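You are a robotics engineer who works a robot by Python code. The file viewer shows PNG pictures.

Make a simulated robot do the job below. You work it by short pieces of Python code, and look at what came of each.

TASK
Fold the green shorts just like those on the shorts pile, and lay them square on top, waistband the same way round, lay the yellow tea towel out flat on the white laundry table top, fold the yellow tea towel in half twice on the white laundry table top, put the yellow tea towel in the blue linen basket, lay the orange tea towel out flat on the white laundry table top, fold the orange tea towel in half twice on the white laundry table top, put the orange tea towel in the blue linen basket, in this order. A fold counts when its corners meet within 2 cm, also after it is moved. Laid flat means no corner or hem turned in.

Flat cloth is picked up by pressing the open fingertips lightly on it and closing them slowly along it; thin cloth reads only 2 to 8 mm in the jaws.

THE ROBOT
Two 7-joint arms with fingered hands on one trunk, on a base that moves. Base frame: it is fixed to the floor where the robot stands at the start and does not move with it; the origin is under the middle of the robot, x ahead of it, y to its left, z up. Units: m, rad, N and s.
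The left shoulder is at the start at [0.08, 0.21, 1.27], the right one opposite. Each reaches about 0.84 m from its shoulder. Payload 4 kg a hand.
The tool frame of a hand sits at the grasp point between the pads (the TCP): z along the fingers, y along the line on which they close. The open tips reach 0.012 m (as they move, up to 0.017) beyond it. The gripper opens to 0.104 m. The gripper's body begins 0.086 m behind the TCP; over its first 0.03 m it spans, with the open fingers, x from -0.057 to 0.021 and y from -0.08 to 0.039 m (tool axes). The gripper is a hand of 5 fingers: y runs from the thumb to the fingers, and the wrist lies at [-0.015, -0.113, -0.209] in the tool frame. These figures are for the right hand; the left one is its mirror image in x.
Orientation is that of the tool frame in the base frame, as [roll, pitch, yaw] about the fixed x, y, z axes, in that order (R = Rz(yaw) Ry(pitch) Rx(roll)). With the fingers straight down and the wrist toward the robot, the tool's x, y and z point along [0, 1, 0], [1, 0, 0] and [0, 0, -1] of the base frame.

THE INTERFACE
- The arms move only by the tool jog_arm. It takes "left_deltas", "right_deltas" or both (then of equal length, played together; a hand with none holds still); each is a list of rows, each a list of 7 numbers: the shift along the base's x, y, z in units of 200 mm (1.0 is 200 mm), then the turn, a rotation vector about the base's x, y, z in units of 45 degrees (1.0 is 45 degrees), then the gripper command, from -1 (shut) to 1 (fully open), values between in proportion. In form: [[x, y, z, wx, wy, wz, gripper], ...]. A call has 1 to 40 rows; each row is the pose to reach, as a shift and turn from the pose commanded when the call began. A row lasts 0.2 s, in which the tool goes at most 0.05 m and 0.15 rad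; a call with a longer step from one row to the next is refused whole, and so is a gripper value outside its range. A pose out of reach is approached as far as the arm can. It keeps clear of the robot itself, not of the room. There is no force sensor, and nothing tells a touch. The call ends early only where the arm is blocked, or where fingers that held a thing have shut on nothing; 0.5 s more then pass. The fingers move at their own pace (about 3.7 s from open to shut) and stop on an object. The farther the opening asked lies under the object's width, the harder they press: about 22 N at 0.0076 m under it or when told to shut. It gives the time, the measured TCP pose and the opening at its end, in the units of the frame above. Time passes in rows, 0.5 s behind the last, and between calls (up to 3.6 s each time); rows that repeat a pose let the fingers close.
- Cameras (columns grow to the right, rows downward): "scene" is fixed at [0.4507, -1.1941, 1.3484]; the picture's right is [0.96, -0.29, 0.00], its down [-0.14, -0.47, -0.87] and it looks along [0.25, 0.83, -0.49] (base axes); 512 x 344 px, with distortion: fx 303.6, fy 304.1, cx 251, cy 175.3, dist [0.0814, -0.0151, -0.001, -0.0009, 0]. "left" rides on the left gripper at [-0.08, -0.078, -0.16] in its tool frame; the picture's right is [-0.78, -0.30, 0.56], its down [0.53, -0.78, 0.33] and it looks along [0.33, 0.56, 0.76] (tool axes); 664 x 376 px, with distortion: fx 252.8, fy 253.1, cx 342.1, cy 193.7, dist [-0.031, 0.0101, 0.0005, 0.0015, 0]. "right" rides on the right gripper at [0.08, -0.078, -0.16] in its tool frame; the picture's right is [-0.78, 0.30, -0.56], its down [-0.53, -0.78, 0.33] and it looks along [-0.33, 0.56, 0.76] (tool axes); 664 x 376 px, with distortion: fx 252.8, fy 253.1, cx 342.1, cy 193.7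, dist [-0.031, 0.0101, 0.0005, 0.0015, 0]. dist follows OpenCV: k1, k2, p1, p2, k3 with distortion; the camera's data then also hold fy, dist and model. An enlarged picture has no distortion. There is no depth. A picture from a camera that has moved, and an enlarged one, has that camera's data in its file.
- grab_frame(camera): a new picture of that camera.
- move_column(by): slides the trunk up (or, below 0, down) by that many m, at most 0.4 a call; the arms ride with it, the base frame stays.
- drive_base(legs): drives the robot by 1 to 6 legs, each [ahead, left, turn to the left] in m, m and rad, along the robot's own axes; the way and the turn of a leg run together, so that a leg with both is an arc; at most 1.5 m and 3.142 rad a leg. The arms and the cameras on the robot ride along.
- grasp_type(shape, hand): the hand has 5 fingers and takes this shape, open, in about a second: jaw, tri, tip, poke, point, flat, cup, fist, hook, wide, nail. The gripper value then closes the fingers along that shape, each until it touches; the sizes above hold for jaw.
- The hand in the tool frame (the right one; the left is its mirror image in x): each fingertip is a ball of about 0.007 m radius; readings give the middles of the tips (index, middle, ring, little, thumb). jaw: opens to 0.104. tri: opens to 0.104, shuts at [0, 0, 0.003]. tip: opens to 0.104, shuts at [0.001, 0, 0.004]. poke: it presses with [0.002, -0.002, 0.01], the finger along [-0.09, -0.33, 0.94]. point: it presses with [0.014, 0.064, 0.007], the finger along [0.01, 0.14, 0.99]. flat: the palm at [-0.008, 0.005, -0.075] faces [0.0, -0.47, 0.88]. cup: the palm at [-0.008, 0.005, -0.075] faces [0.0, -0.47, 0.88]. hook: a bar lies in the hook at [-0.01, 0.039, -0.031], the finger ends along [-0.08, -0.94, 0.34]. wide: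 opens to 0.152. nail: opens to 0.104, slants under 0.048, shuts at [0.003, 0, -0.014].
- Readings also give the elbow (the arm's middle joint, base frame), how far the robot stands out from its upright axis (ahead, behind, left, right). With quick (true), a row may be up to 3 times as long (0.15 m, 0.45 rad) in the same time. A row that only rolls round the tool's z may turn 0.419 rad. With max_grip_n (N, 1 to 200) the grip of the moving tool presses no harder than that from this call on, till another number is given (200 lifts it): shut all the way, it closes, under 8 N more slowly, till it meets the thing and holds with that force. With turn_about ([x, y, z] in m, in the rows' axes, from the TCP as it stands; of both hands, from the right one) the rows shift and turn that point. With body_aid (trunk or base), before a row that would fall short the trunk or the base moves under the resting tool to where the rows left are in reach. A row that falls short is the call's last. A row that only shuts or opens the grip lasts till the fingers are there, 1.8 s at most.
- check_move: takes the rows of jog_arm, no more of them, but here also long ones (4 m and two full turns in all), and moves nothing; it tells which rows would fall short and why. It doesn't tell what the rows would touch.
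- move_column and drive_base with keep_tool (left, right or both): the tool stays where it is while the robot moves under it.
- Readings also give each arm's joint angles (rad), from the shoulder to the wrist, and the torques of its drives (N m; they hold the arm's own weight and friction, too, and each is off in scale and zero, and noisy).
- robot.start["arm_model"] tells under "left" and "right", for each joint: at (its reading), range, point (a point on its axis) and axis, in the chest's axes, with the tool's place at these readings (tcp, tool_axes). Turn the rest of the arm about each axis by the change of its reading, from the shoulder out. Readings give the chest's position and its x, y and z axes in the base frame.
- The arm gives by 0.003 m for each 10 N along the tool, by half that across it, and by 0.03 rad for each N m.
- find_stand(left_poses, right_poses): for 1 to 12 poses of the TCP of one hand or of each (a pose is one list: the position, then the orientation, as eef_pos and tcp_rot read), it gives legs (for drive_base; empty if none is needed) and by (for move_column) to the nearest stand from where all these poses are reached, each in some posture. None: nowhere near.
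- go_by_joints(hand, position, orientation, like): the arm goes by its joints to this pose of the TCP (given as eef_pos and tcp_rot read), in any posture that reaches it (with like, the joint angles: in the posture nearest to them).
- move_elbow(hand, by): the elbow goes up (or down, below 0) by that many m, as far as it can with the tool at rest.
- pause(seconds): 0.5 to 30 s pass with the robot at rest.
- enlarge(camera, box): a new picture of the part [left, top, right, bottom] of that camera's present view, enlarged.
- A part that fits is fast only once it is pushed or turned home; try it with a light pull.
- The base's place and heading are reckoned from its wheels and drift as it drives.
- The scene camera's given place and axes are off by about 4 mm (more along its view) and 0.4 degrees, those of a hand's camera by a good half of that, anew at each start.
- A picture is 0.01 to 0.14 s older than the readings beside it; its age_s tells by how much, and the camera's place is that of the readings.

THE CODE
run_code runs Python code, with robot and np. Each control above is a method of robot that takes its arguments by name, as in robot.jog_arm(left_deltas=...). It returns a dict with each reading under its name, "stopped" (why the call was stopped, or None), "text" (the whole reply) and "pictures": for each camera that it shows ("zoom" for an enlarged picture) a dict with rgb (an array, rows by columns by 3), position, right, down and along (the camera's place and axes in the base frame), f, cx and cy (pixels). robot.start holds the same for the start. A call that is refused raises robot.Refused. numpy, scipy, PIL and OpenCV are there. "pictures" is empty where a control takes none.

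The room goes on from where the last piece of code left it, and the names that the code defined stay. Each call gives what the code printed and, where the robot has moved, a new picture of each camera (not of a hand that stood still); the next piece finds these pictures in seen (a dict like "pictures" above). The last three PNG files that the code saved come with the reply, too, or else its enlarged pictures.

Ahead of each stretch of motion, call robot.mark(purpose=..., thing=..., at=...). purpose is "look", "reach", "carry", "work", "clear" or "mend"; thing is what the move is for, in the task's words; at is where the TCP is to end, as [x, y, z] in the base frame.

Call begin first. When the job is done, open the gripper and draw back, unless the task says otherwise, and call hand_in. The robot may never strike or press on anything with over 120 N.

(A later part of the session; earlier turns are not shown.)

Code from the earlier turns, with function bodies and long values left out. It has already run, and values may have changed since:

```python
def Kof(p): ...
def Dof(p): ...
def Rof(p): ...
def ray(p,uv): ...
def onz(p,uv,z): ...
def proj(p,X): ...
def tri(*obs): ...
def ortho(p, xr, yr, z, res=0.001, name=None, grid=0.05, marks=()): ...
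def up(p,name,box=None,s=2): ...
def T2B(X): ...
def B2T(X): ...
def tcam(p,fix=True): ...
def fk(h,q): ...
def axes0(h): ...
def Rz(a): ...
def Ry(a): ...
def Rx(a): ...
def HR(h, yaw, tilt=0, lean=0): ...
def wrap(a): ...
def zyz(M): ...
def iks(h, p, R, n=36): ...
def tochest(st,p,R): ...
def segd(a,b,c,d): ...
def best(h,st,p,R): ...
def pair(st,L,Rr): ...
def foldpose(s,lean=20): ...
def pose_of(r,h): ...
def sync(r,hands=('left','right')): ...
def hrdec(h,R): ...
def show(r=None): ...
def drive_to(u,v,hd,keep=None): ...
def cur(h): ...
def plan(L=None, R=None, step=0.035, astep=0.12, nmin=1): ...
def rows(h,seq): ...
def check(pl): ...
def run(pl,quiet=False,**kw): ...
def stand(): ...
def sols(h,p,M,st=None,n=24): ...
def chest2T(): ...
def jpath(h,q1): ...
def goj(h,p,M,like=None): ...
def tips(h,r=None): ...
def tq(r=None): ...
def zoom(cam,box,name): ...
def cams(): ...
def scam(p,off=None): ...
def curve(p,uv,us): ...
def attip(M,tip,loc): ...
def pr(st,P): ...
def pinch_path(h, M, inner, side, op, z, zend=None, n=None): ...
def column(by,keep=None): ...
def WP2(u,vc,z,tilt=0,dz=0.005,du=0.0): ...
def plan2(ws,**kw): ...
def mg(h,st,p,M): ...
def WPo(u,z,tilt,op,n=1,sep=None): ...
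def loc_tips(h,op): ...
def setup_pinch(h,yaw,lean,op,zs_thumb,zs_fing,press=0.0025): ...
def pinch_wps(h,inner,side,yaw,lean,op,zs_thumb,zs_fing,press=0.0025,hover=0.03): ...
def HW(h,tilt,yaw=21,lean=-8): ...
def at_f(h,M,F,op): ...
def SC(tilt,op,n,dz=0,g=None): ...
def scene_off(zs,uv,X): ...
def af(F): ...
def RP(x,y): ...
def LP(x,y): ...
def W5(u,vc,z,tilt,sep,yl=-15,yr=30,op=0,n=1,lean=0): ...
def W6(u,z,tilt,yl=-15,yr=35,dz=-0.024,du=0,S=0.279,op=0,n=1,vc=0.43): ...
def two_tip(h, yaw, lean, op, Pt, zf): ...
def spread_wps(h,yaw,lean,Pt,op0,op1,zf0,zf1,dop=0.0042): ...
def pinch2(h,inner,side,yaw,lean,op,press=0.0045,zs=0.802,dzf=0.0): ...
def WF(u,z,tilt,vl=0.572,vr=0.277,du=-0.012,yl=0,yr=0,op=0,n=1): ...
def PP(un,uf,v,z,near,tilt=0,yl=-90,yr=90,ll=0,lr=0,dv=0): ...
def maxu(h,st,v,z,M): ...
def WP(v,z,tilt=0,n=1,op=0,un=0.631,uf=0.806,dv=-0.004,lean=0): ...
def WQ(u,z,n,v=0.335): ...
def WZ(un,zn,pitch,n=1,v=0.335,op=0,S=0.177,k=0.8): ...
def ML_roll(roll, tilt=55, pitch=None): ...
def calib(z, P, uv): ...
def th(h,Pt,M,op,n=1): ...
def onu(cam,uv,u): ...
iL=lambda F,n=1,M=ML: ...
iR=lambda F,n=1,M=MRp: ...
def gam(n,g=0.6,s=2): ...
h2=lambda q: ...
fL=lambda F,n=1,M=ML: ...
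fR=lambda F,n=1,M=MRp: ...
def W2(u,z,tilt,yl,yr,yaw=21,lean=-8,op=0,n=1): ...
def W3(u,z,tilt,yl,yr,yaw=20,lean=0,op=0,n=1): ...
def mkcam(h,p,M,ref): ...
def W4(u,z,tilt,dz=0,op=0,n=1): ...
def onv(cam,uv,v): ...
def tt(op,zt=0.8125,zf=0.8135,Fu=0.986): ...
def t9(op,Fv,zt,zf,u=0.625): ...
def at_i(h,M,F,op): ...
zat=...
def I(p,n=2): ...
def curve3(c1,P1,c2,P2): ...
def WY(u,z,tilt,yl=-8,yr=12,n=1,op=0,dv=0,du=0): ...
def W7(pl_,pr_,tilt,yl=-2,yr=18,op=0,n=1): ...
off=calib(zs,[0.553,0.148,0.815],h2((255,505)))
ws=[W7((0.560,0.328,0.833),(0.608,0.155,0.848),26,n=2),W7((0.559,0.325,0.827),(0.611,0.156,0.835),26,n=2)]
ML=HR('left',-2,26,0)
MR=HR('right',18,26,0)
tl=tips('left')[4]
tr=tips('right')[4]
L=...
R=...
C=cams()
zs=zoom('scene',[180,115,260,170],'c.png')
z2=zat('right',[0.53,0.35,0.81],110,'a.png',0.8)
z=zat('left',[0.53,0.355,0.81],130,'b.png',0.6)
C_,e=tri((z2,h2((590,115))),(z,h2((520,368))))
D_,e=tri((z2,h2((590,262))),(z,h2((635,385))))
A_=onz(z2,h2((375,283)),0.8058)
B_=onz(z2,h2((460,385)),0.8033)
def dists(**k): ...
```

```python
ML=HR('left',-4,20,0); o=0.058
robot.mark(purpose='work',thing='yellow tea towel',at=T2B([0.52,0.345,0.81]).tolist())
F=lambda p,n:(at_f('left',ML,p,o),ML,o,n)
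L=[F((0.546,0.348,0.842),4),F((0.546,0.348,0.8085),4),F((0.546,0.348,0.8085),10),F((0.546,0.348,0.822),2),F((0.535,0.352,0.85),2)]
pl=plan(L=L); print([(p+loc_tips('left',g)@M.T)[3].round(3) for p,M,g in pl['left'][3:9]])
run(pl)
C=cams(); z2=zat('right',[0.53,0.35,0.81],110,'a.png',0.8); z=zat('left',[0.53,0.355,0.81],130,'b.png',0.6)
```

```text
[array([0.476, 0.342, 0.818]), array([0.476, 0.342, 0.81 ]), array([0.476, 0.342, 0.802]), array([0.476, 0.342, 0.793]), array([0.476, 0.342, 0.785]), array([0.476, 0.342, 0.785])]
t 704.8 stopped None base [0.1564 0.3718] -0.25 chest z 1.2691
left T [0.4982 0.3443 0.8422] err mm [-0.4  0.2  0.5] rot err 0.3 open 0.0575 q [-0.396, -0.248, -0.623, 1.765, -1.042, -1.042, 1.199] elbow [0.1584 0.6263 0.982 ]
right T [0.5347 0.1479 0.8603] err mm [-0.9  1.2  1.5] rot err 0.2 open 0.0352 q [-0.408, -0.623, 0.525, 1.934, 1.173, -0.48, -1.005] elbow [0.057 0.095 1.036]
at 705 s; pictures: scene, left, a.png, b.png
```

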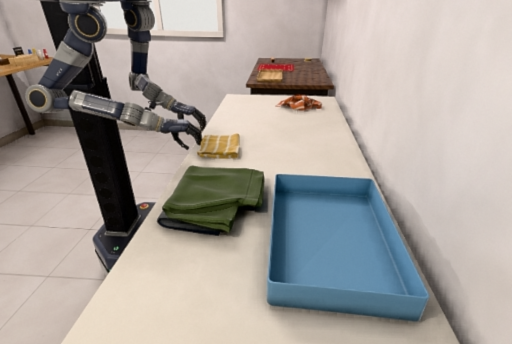

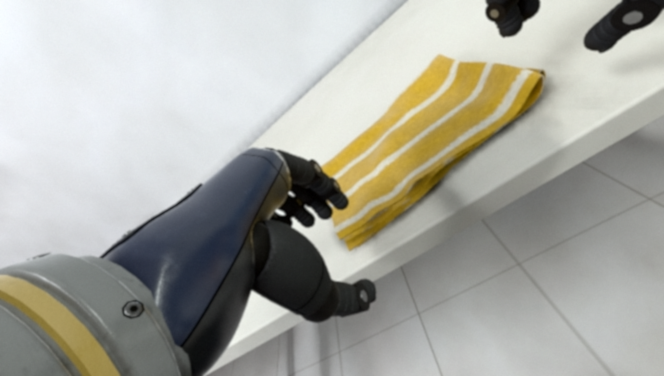

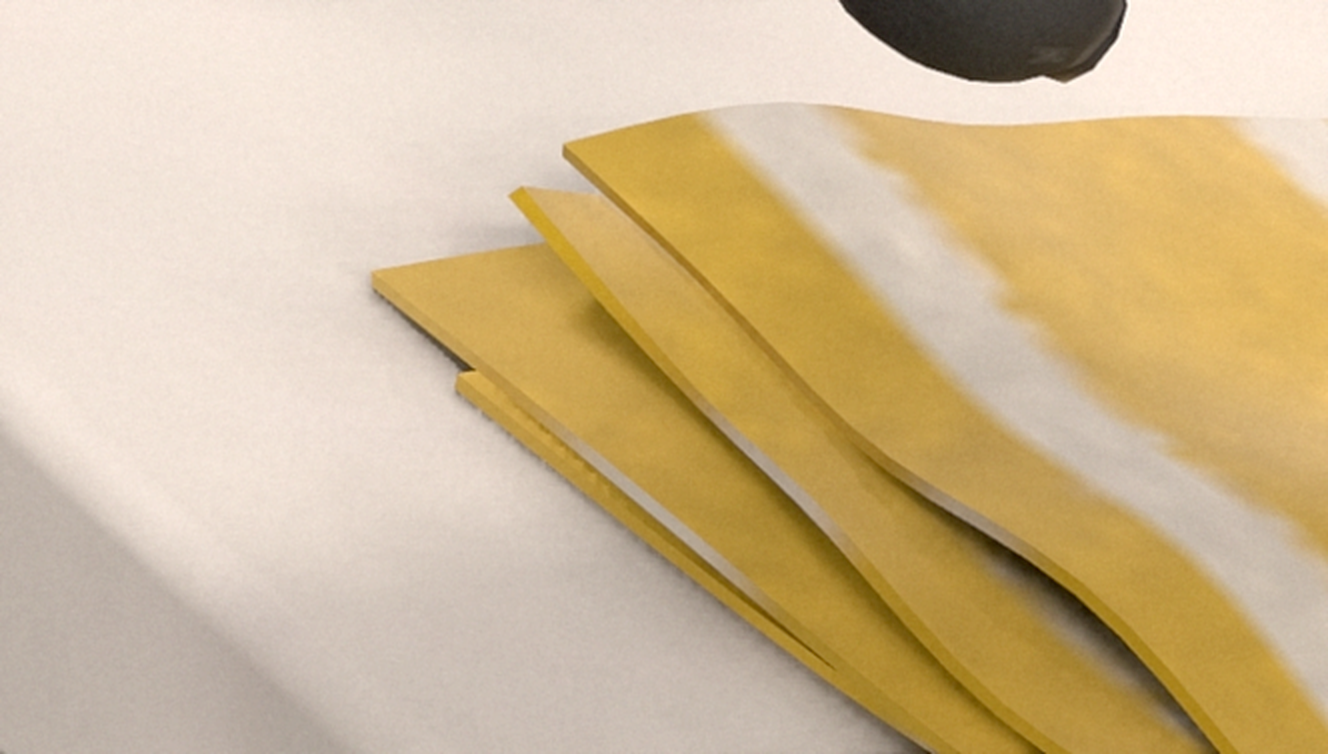

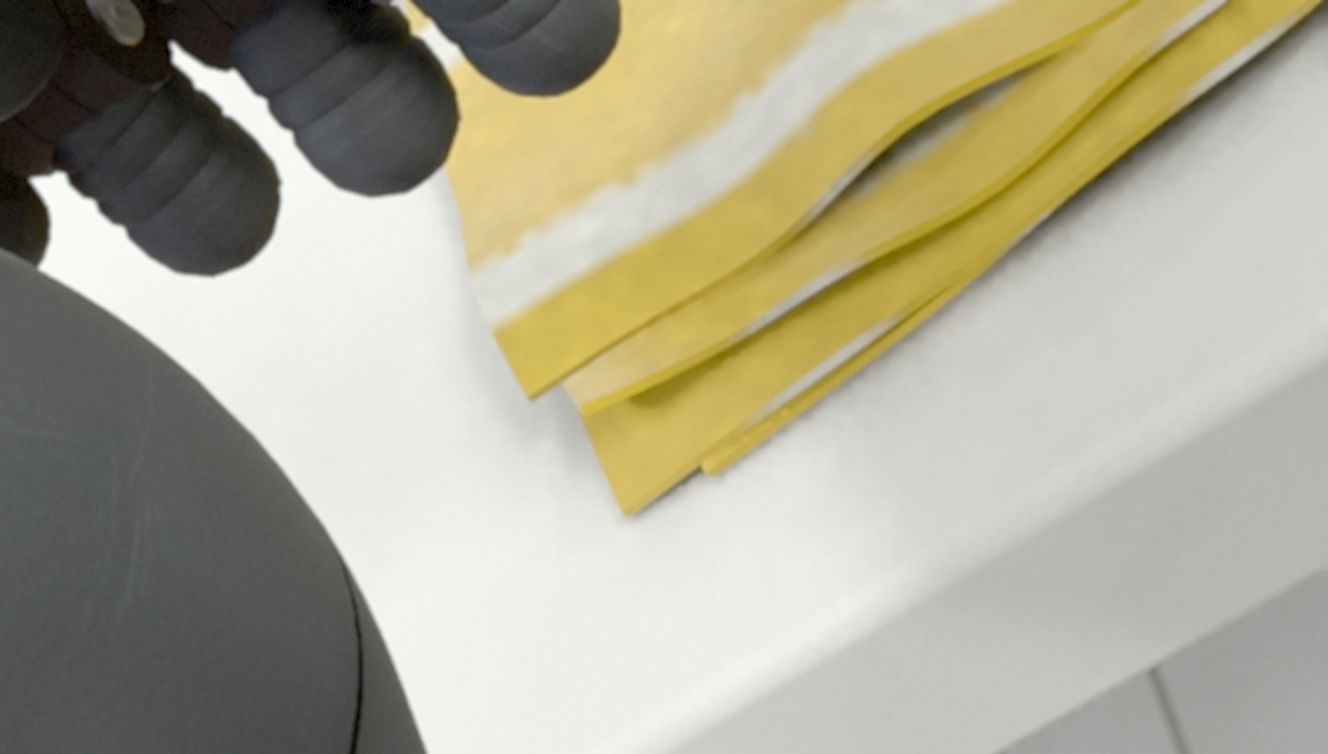

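```python
def four(pa,pb,pc,pd,c1=None,c2=None):
    c1=c1 or z2; c2=c2 or z; o={}
    for n,p in zip('ABCD',(pa,pb,pc,pd)):
        if p: o[n],e=tri((c1,h2(p[0])),(c2,h2(p[1]))); print(n,o[n].round(4),e[0])
    k=list(o); print({a+b:(float(round(100*np.linalg.norm(o[a]-o[b]),2)),float(round(100*np.linalg.norm((o[a]-o[b])[:2]),2))) for i,a in enumerate(k) for b in k[i+1:]}); return o
o=four(((373,280),(627,513)),((457,382),(710,472)),((564,150),(530,397)),((515,192),(585,412)))
ortho(C['left'],(0.50,0.76),(0.10,0.42),0.811,res=0.0004,name='b.png',grid=0.02)
```

```text
A [0.5232 0.3645 0.8062] 0.0001
B [0.5218 0.3552 0.806 ] 0.0001
C [0.5352 0.3677 0.8141] 0.0003
D [0.5272 0.361  0.8161] 0.0004
{'AB': (0.94, 0.94), 'AC': (1.47, 1.24), 'AD': (1.12, 0.53), 'BC': (2.0, 1.83), 'BD': (1.29, 0.79), 'CD': (1.06, 1.04)}
at 705 s; pictures: b.png
```

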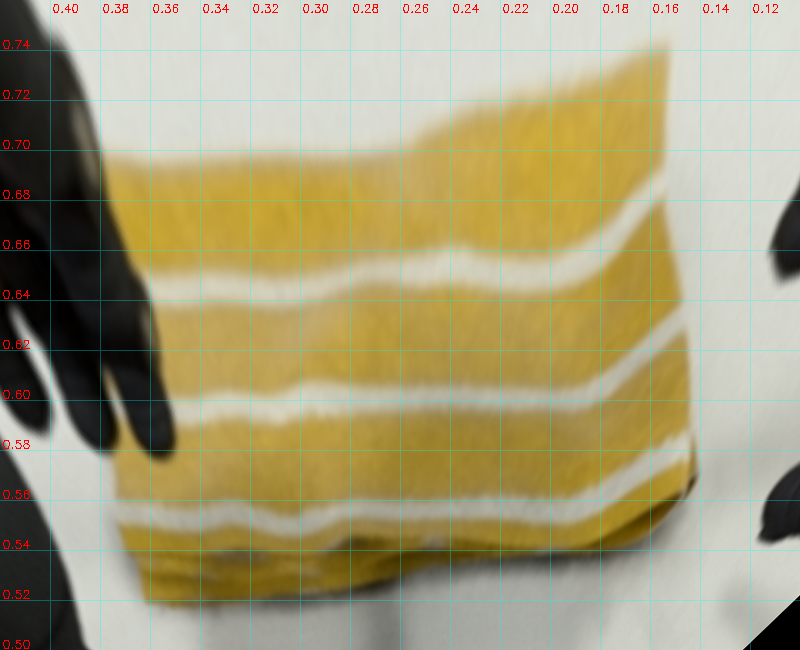

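```python
Pt=np.array([0.5245,0.332,0.8076])
seq=[(0.028,25),(0.0247,22.5),(0.0213,20),(0.018,17.5)]
W_=[two_tip('left',y_,0,o_,Pt,0.8105)+(o_,) for o_,y_ in seq]
p0,M0,_=W_[0]
L=[((0.525,0.345,0.86),HR('left',10,10,0),0.04),(p0+[0,0,0.025],M0,0.028,3),(p0,M0,0.028,3),(p0,M0,0.028,1)]+[(p,M,o_,1) for p,M,o_ in W_[1:]]+[(None,None,None,2),(W_[-1][0]+[0,0,0.015],None,None,2),((0.535,0.352,0.852),HR('left',0,5,0),0.03)]
pl=plan(L=L); r=check(pl)
if 'every row' in r['text']:
    robot.mark(purpose='work',thing='yellow tea towel',at=T2B(p0).tolist())
    run(pl)
    C=cams(); z2=zat('right',[0.53,0.35,0.81],110,'a.png',0.8); z=zat('left',[0.525,0.355,0.81],110,'b.png',0.6)
```

```text
20 rows: every row is in reach
left fingertips at the last pose, as now bent (base frame): [[0.66, 0.102, 0.852], [0.666, 0.117, 0.852], [0.674, 0.133, 0.856], [0.68, 0.145, 0.868], [0.595, 0.135, 0.846]]
t 709.1 stopped None base [0.1564 0.3718] -0.25 chest z 1.2691
left T [0.5353 0.3527 0.8524] err mm [0.3 0.7 0.4] rot err 0.3 open 0.0297 q [-0.264, 0.002, -0.637, 1.778, -0.571, -1.316, 0.913] elbow [0.2239 0.5961 0.969 ]
right T [0.5348 0.1479 0.8603] err mm [-0.8  1.2  1.5] rot err 0.2 open 0.0352 q [-0.408, -0.623, 0.525, 1.934, 1.173, -0.48, -1.005] elbow [0.057 0.095 1.036]
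at 709 s; pictures: scene, left, a.png, b.png
```

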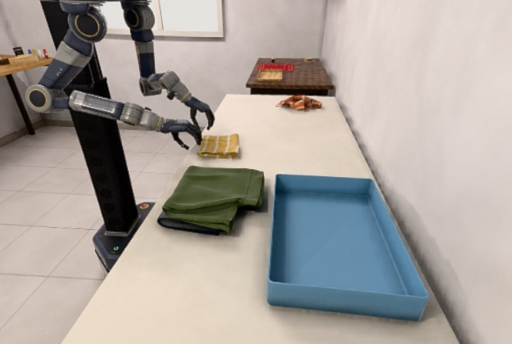

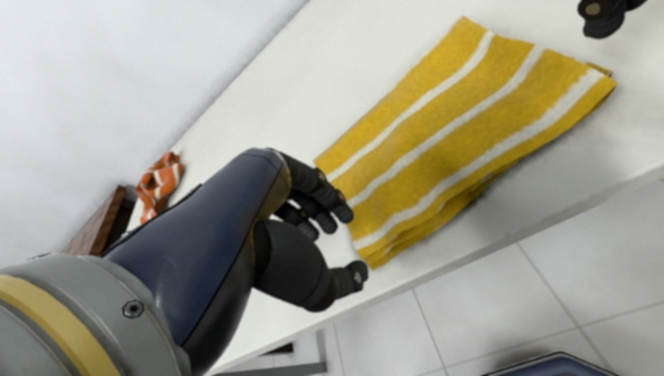

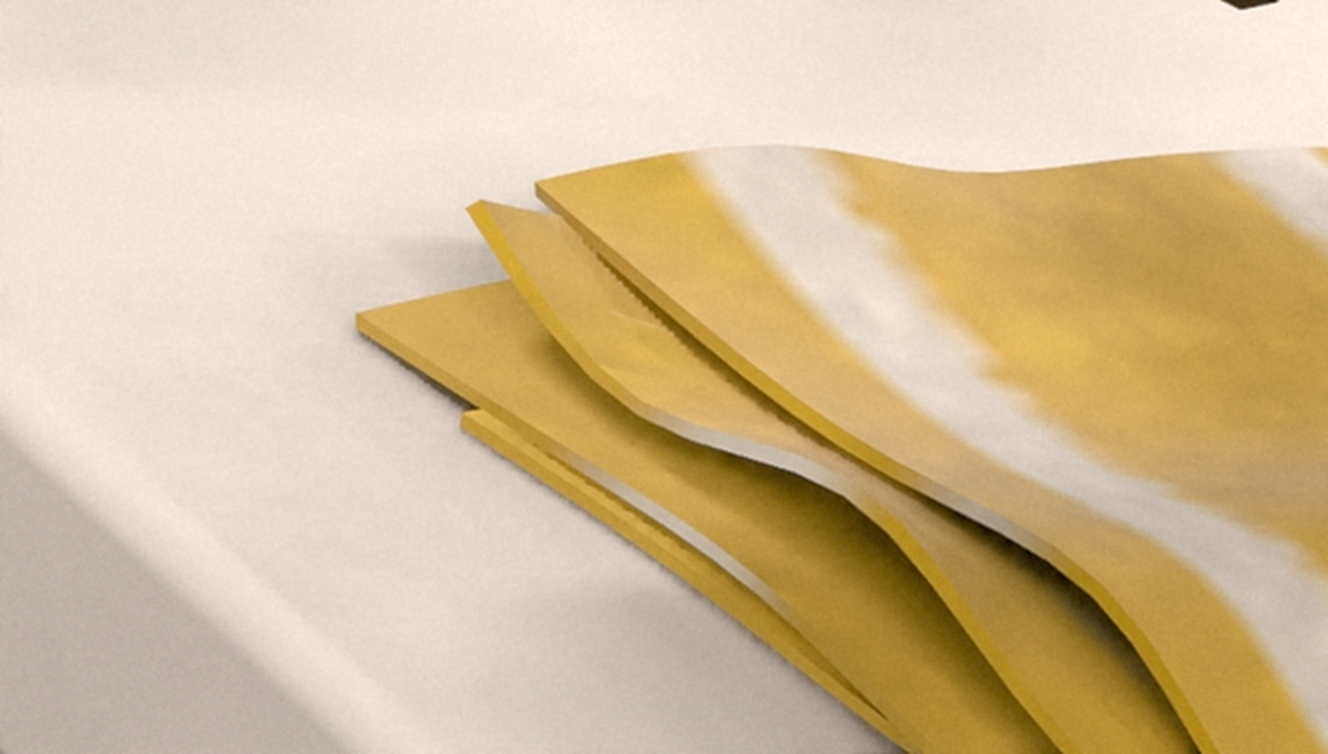

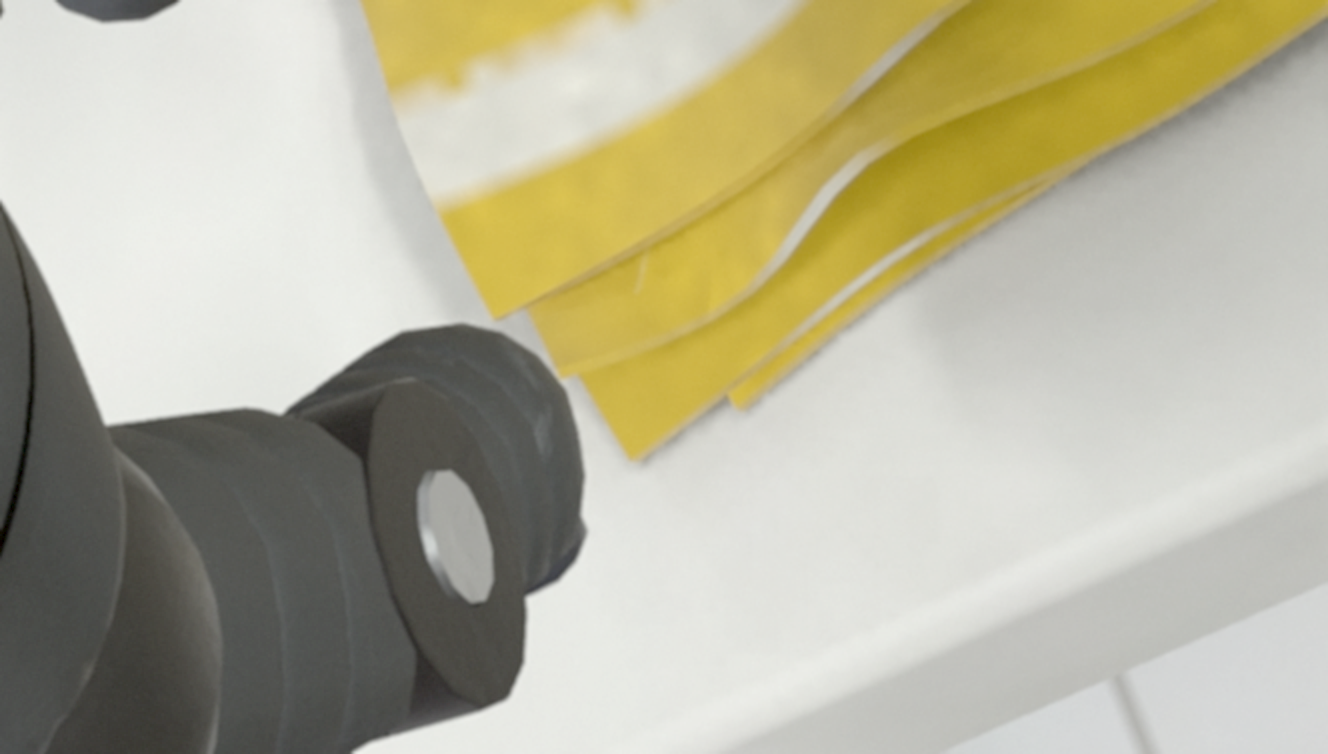

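```python
four(((357,322),(635,460)),((462,420),(742,406)),((537,188),(497,318)),((472,205),(562,376)))
print(cur('left'),cur('right'))
```

```text
A [0.5229 0.3627 0.804 ] 0.0011
B [0.5226 0.3534 0.804 ] 0.0011
C [0.5339 0.3656 0.8125] 0.001
D [0.5264 0.3609 0.8151] 0.001
{'AB': (0.94, 0.94), 'AC': (1.42, 1.14), 'AD': (1.18, 0.39), 'BC': (1.87, 1.66), 'BD': (1.39, 0.85), 'CD': (0.92, 0.88)}
(array([0.535, 0.352, 0.852]), array([[-0.    ,  0.9962,  0.0872],
       [ 1.    ,  0.    ,  0.    ],
       [ 0.    ,  0.0872, -0.9962]]), 0.03) (array([0.5356, 0.1467, 0.8588]), array([[-0.309 ,  0.8548,  0.4169],
       [ 0.9511,  0.2777,  0.1355],
       [ 0.    ,  0.4384, -0.8988]]), 0.036)
at 709 s; pictures: none, as the robot has not moved
```

```python
C=cams()
z=zat('left',[0.53,0.355,0.808],110,'zl.png')
z2=zat('right',[0.53,0.355,0.808],110,'zr.png')
o=ortho(C['scene'],(0.45,0.85),(0.05,0.5),0.81,0.0007,'o1.png',0.05)
```

```text
at 709 s; pictures: zl.png, zr.png, o1.png
```

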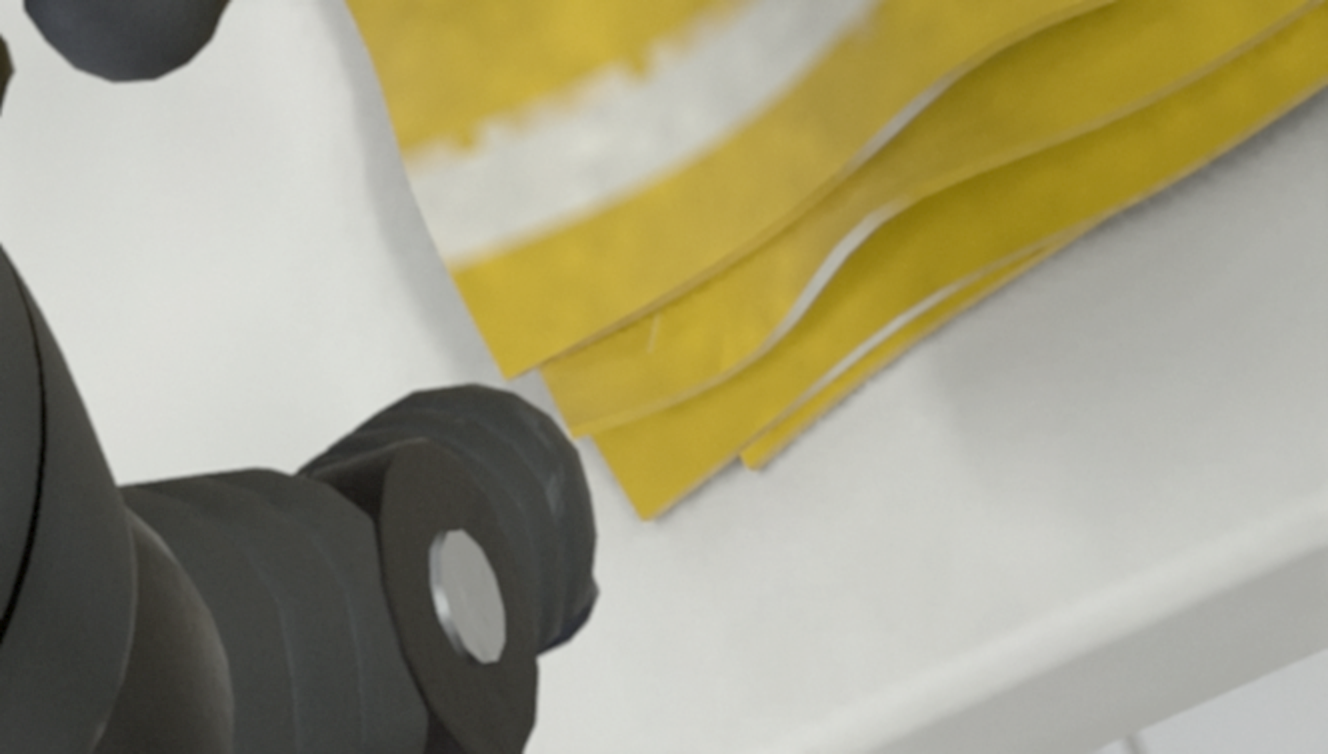

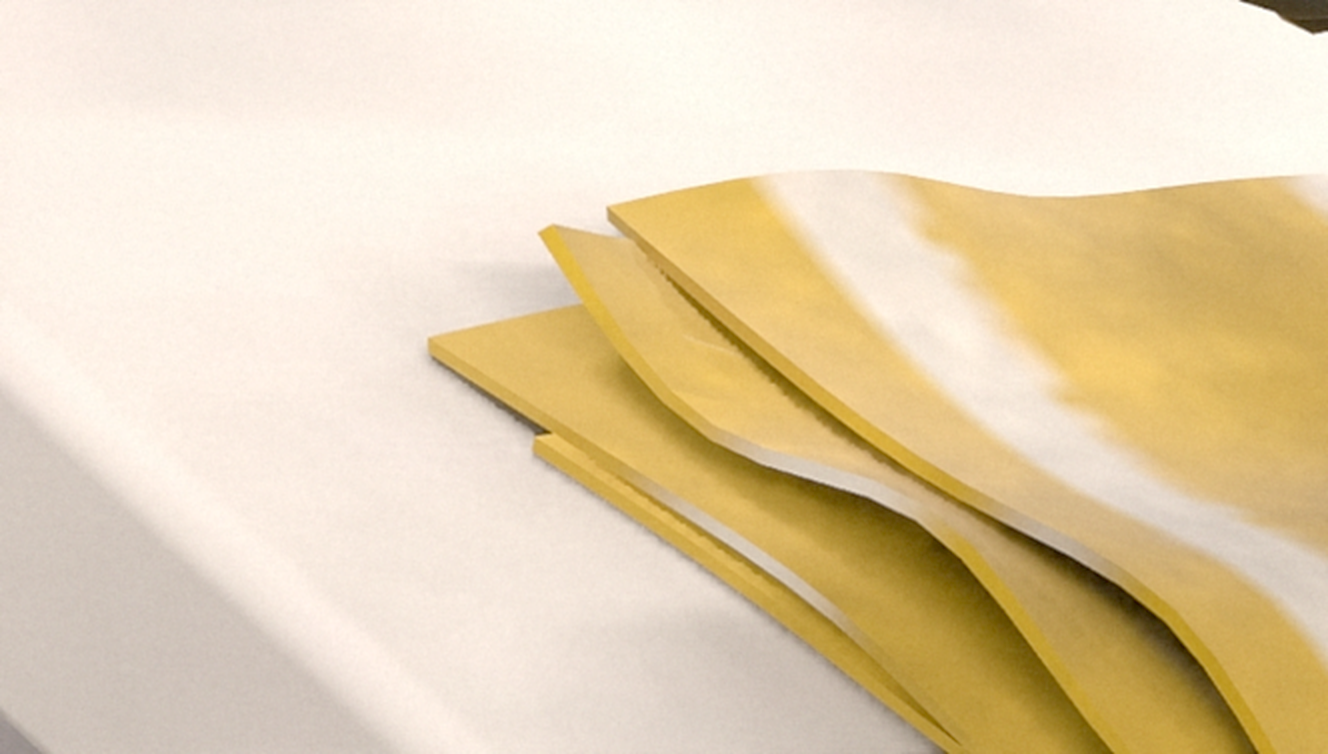

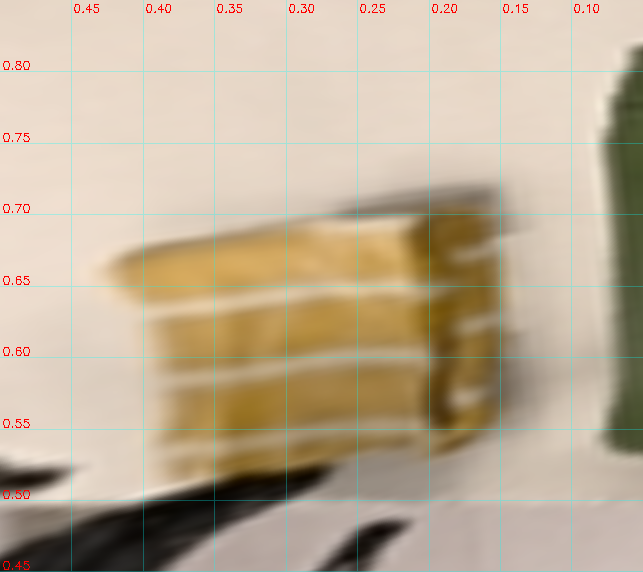

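```python
zw=zat('left',[0.64,0.37,0.815],260,'zl.png')
zw2=zat('right',[0.62,0.30,0.815],420,'zr.png')
zs=zat('scene',[0.61,0.26,0.815],85,'zs.png')
```

```text
at 709 s; pictures: zl.png, zr.png, zs.png
```

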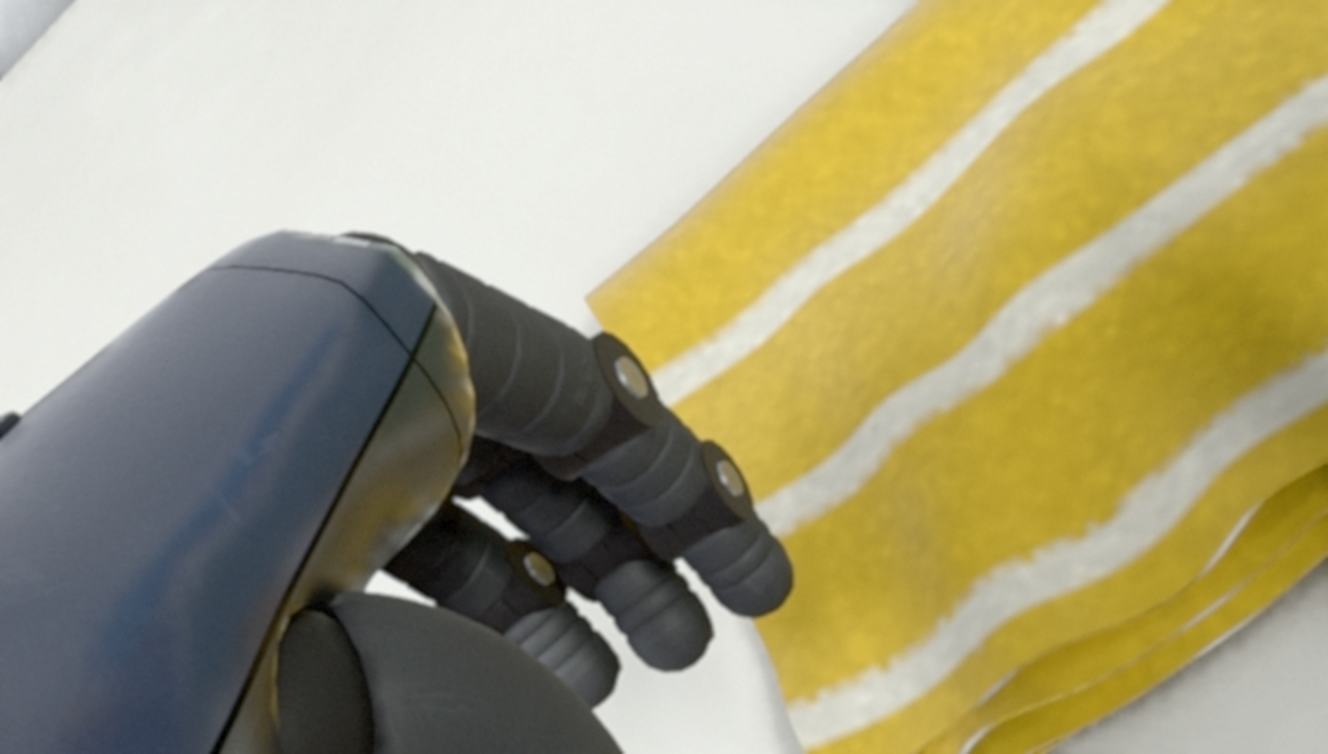

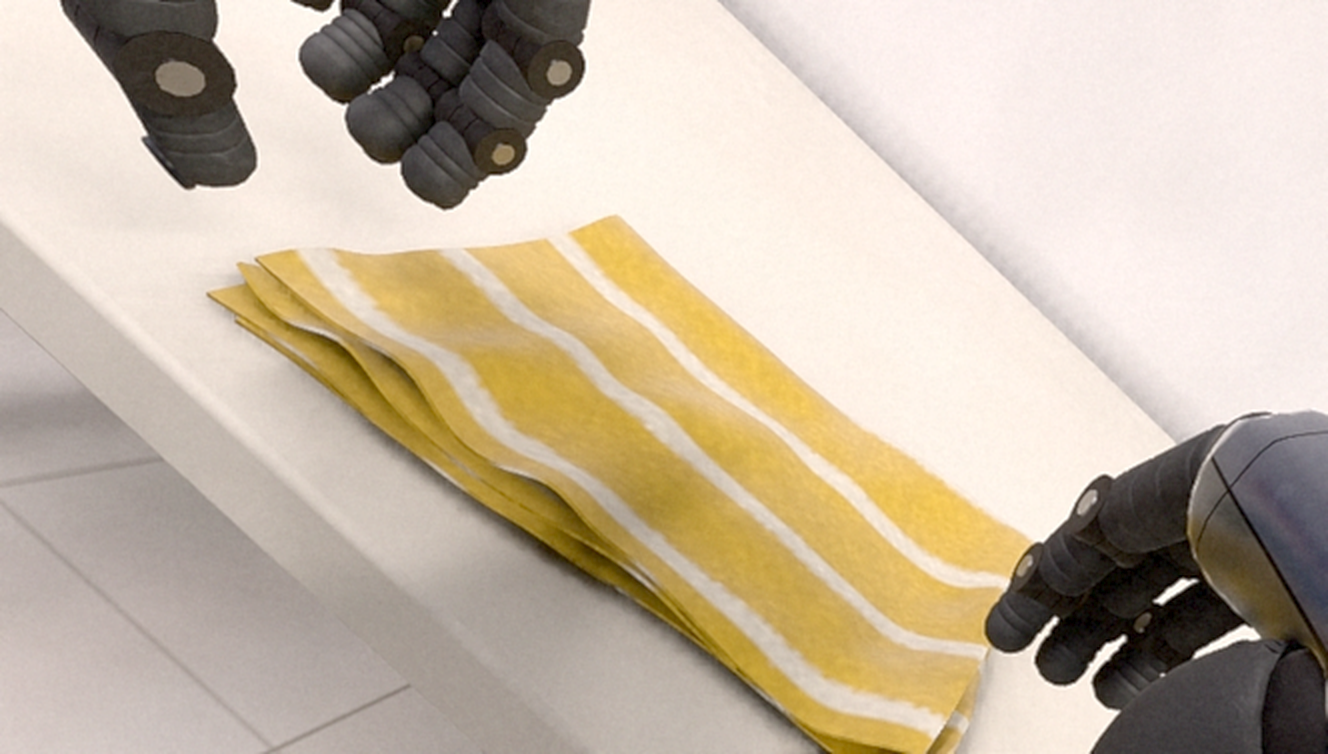

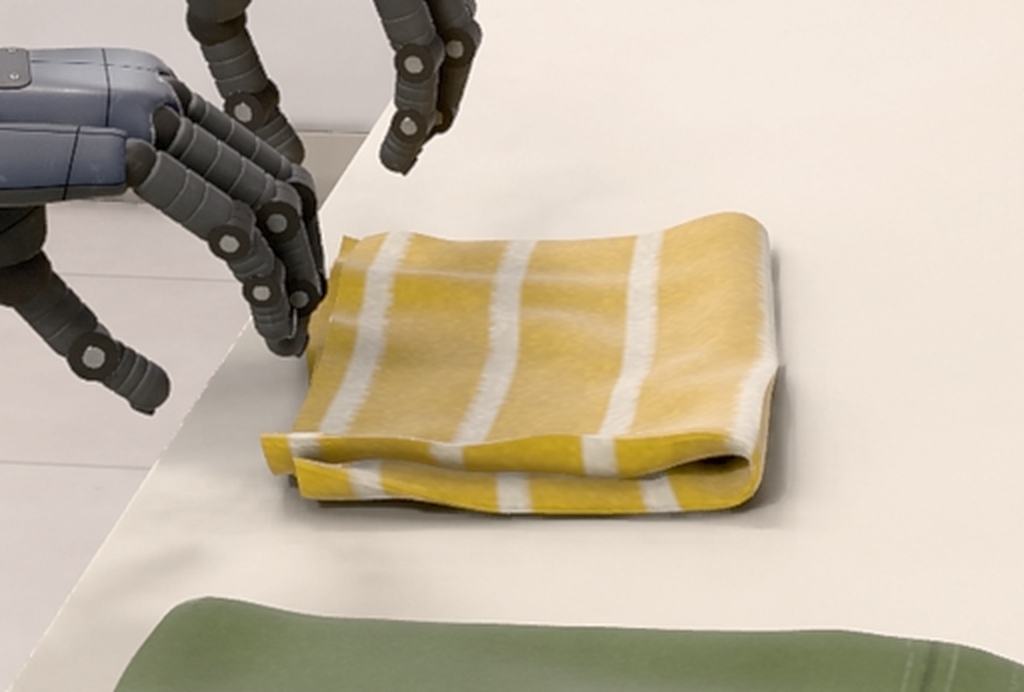

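```python
zt=zat('right',[0.55,0.16,0.812],130,'zr.png')
zt2=zat('left',[0.55,0.16,0.812],110,'zl.png')
zs=zat('scene',[0.56,0.17,0.815],45,'zs.png')
```

```text
at 709 s; pictures: zr.png, zl.png, zs.png
```

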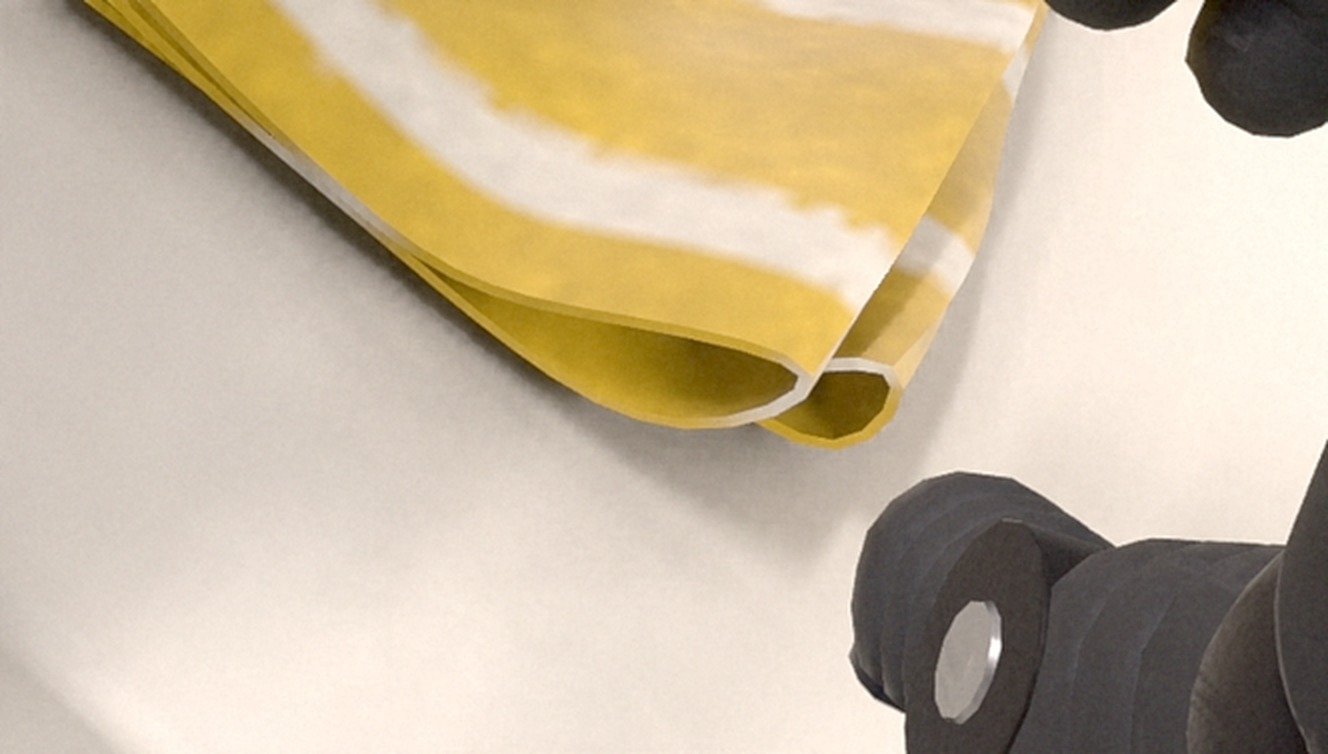

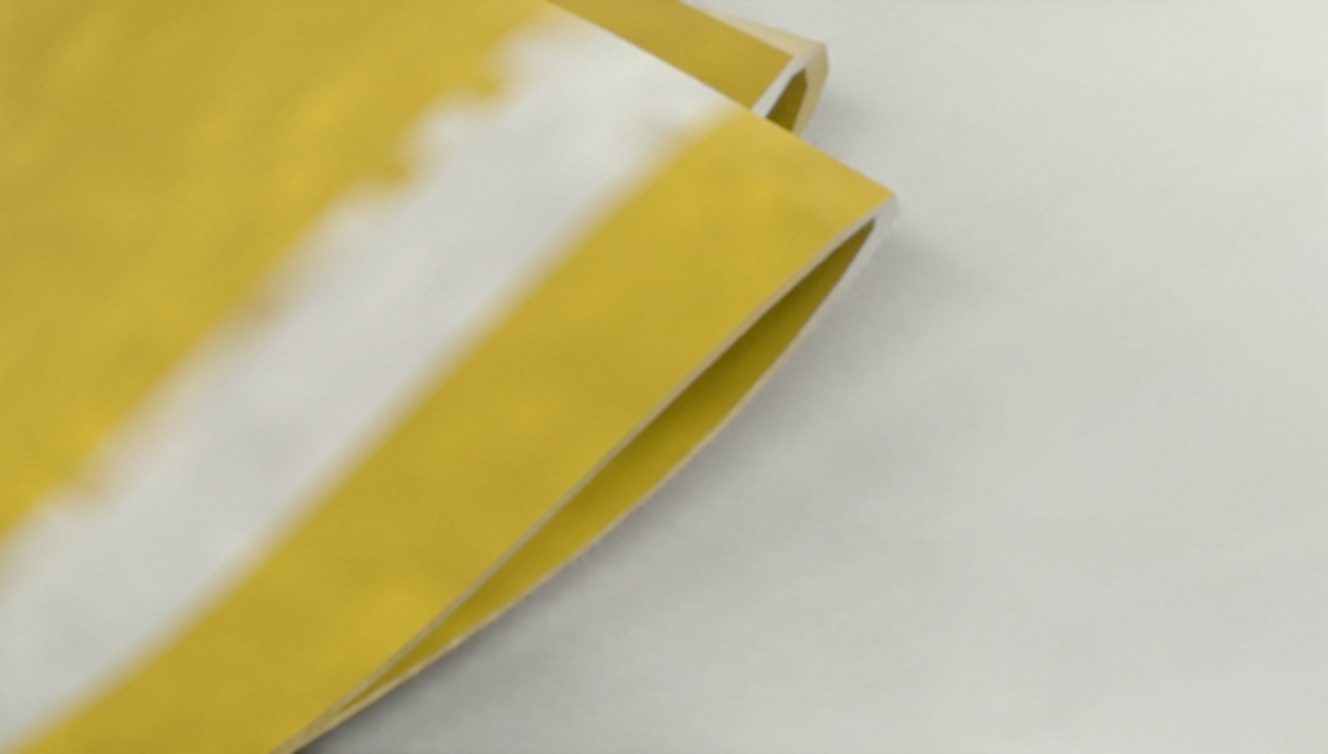

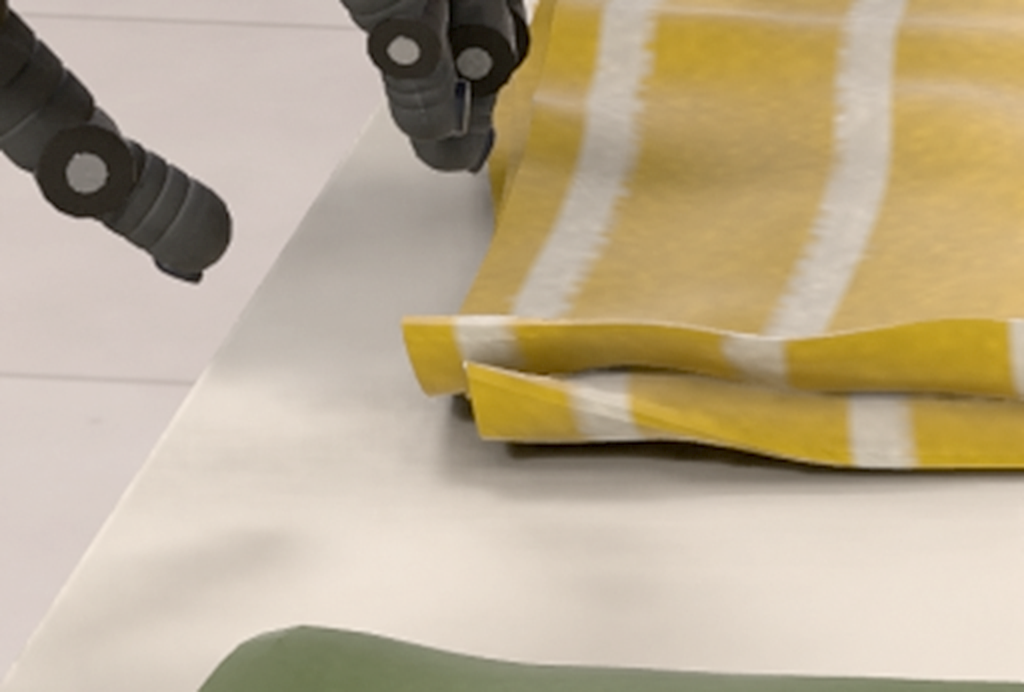

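```python
print('top',tri((zt,h2((808,375))),(zt2,h2((893,197)))))
print('bot',tri((zt,h2((893,368))),(zt2,h2((822,47)))))
print('bot2',tri((zt,h2((860,358))),(zt2,h2((795,55)))))
print('wrap L',tri((zw,h2((588,298))),(zw2,h2((615,216)))))
for op in (0,0.02,0.035,0.05): print(op,loc_tips('right',op).round(4).tolist())
```

```text
top (array([0.5478, 0.1531, 0.8232]), [0.0011, 0.0011])
bot (array([0.5595, 0.1463, 0.8204]), [0.0011, 0.0011])
bot2 (array([0.5589, 0.1485, 0.8204]), [0.0001, 0.0001])
wrap L (array([0.6721, 0.3806, 0.8222]), [0.0007, 0.0007])
0 [[0.006, 0.0075, 0.004], [-0.0105, 0.0075, 0.0044], [-0.0265, 0.0085, -0.0005], [0.0, -0.0075, 0.0029]]
0.02 [[0.006, 0.0175, 0.004], [-0.0105, 0.0175, 0.0044], [-0.0265, 0.0185, -0.0005], [0.0, -0.0175, 0.0029]]
0.035 [[0.006, 0.025, 0.004], [-0.0105, 0.025, 0.0044], [-0.0265, 0.026, -0.0005], [0.0, -0.025, 0.0029]]
0.05 [[0.006, 0.0325, 0.004], [-0.0105, 0.0325, 0.0044], [-0.0265, 0.0335, -0.0005], [0.0, -0.0325, 0.0029]]
at 709 s; pictures: none, as the robot has not moved
```

```python
def wf(h,F,yaw,tilt,lean,op,n=1):
    M=HR(h,yaw,tilt,lean); return (at_f(h,M,F,op),M,op,n)
L=[wf('left',[0.569,0.337,0.832],-6,-8,-8,0.055,4),wf('left',[0.568,0.335,0.8085],-6,-8,-8,0.055,3),wf('left',[0.511,0.335,0.8085],-15,-8,-8,0.055,8),wf('left',[0.511,0.335,0.826],-12,0,-8,0.065,2)]
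R=[wf('right',[0.600,0.195,0.838],27,-8,-8,0.055,4),wf('right',[0.600,0.195,0.8085],27,-8,-8,0.055,3),wf('right',[0.5207,0.1917,0.8085],18,-8,-8,0.055,8),wf('right',[0.5207,0.1917,0.830],18,0,-8,0.065,2)]
pl=plan(L=L,R=R); r=check(pl); print(r['text'][:400], len(pl['left']))
```

```text
19 rows: every row is in reach
left fingertips at the last pose, as now bent (base frame): [[0.576, 0.111, 0.829], [0.586, 0.125, 0.827], [0.596, 0.139, 0.828], [0.606, 0.151, 0.838], [0.542, 0.142, 0.829]]
right fingertips at the last pose, as now bent (base frame): [[0.54, -0.003, 0.833], [0.539, -0.02, 0.831], [0.539, -0.038, 0.833], [0.539, -0.054, 0.843], [0.49, -0.006, 0.834]]
every row is in reach
left fingertips at the last pose, as now bent (base frame): [[0.576, 0.111, 0.829], [0.586, 0.125, 0.827], [0.596, 0.139, 0.828], [0.606, 0.151, 0.838], [0.542, 0.142, 0.829]]
right fingertips at the last pose, as now bent (base frame): [[0.54, -0.003, 0.833], [0.539, -0.02, 0.831], [0.539, -0.038, 0.833], [0.539, -0.054, 0.843], [0.49, -0.006, 0.834]] 19
at 709 s; pictures: scene
```

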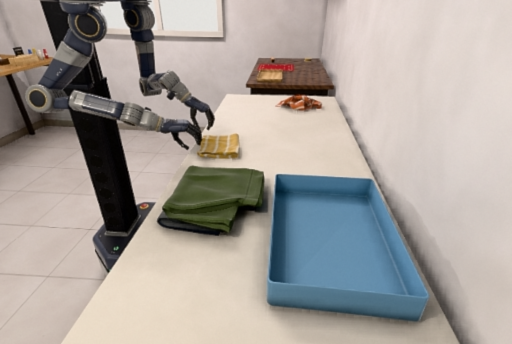

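```python
robot.mark(purpose='reach',thing='yellow tea towel',at=T2B(L[1][0]).tolist())
run(plan(L=L[:2],R=R[:2]),quiet=True)
robot.mark(purpose='carry',thing='yellow tea towel',at=T2B(L[2][0]).tolist())
run(plan(L=L[2:],R=R[2:]))
C=cams()
z=zat('left',[0.485,0.345,0.805],150,'zl.png')
z2=zat('right',[0.48,0.33,0.805],150,'zr.png')
zs=zat('scene',[0.55,0.26,0.815],85,'zs.png')
```

```text
t 714.1 stopped None base [0.1564 0.3718] -0.25 chest z 1.2694
left T [0.4695 0.3342 0.8321] err mm [-0.3  0.5  0.3] rot err 0.2 open 0.0642 q [-0.182, -0.236, -0.627, 1.883, -0.403, -1.08, 0.668] elbow [0.1543 0.6073 0.982 ]
right T [0.4786 0.189  0.837 ] err mm [-1.   0.4  1.2] rot err 0.1 open 0.0642 q [-0.496, -0.525, 0.494, 2.058, 0.552, -0.995, -0.298] elbow [0.084 0.09  1.019]
at 714 s; pictures: scene, right, left, zl.png, zr.png, zs.png
```

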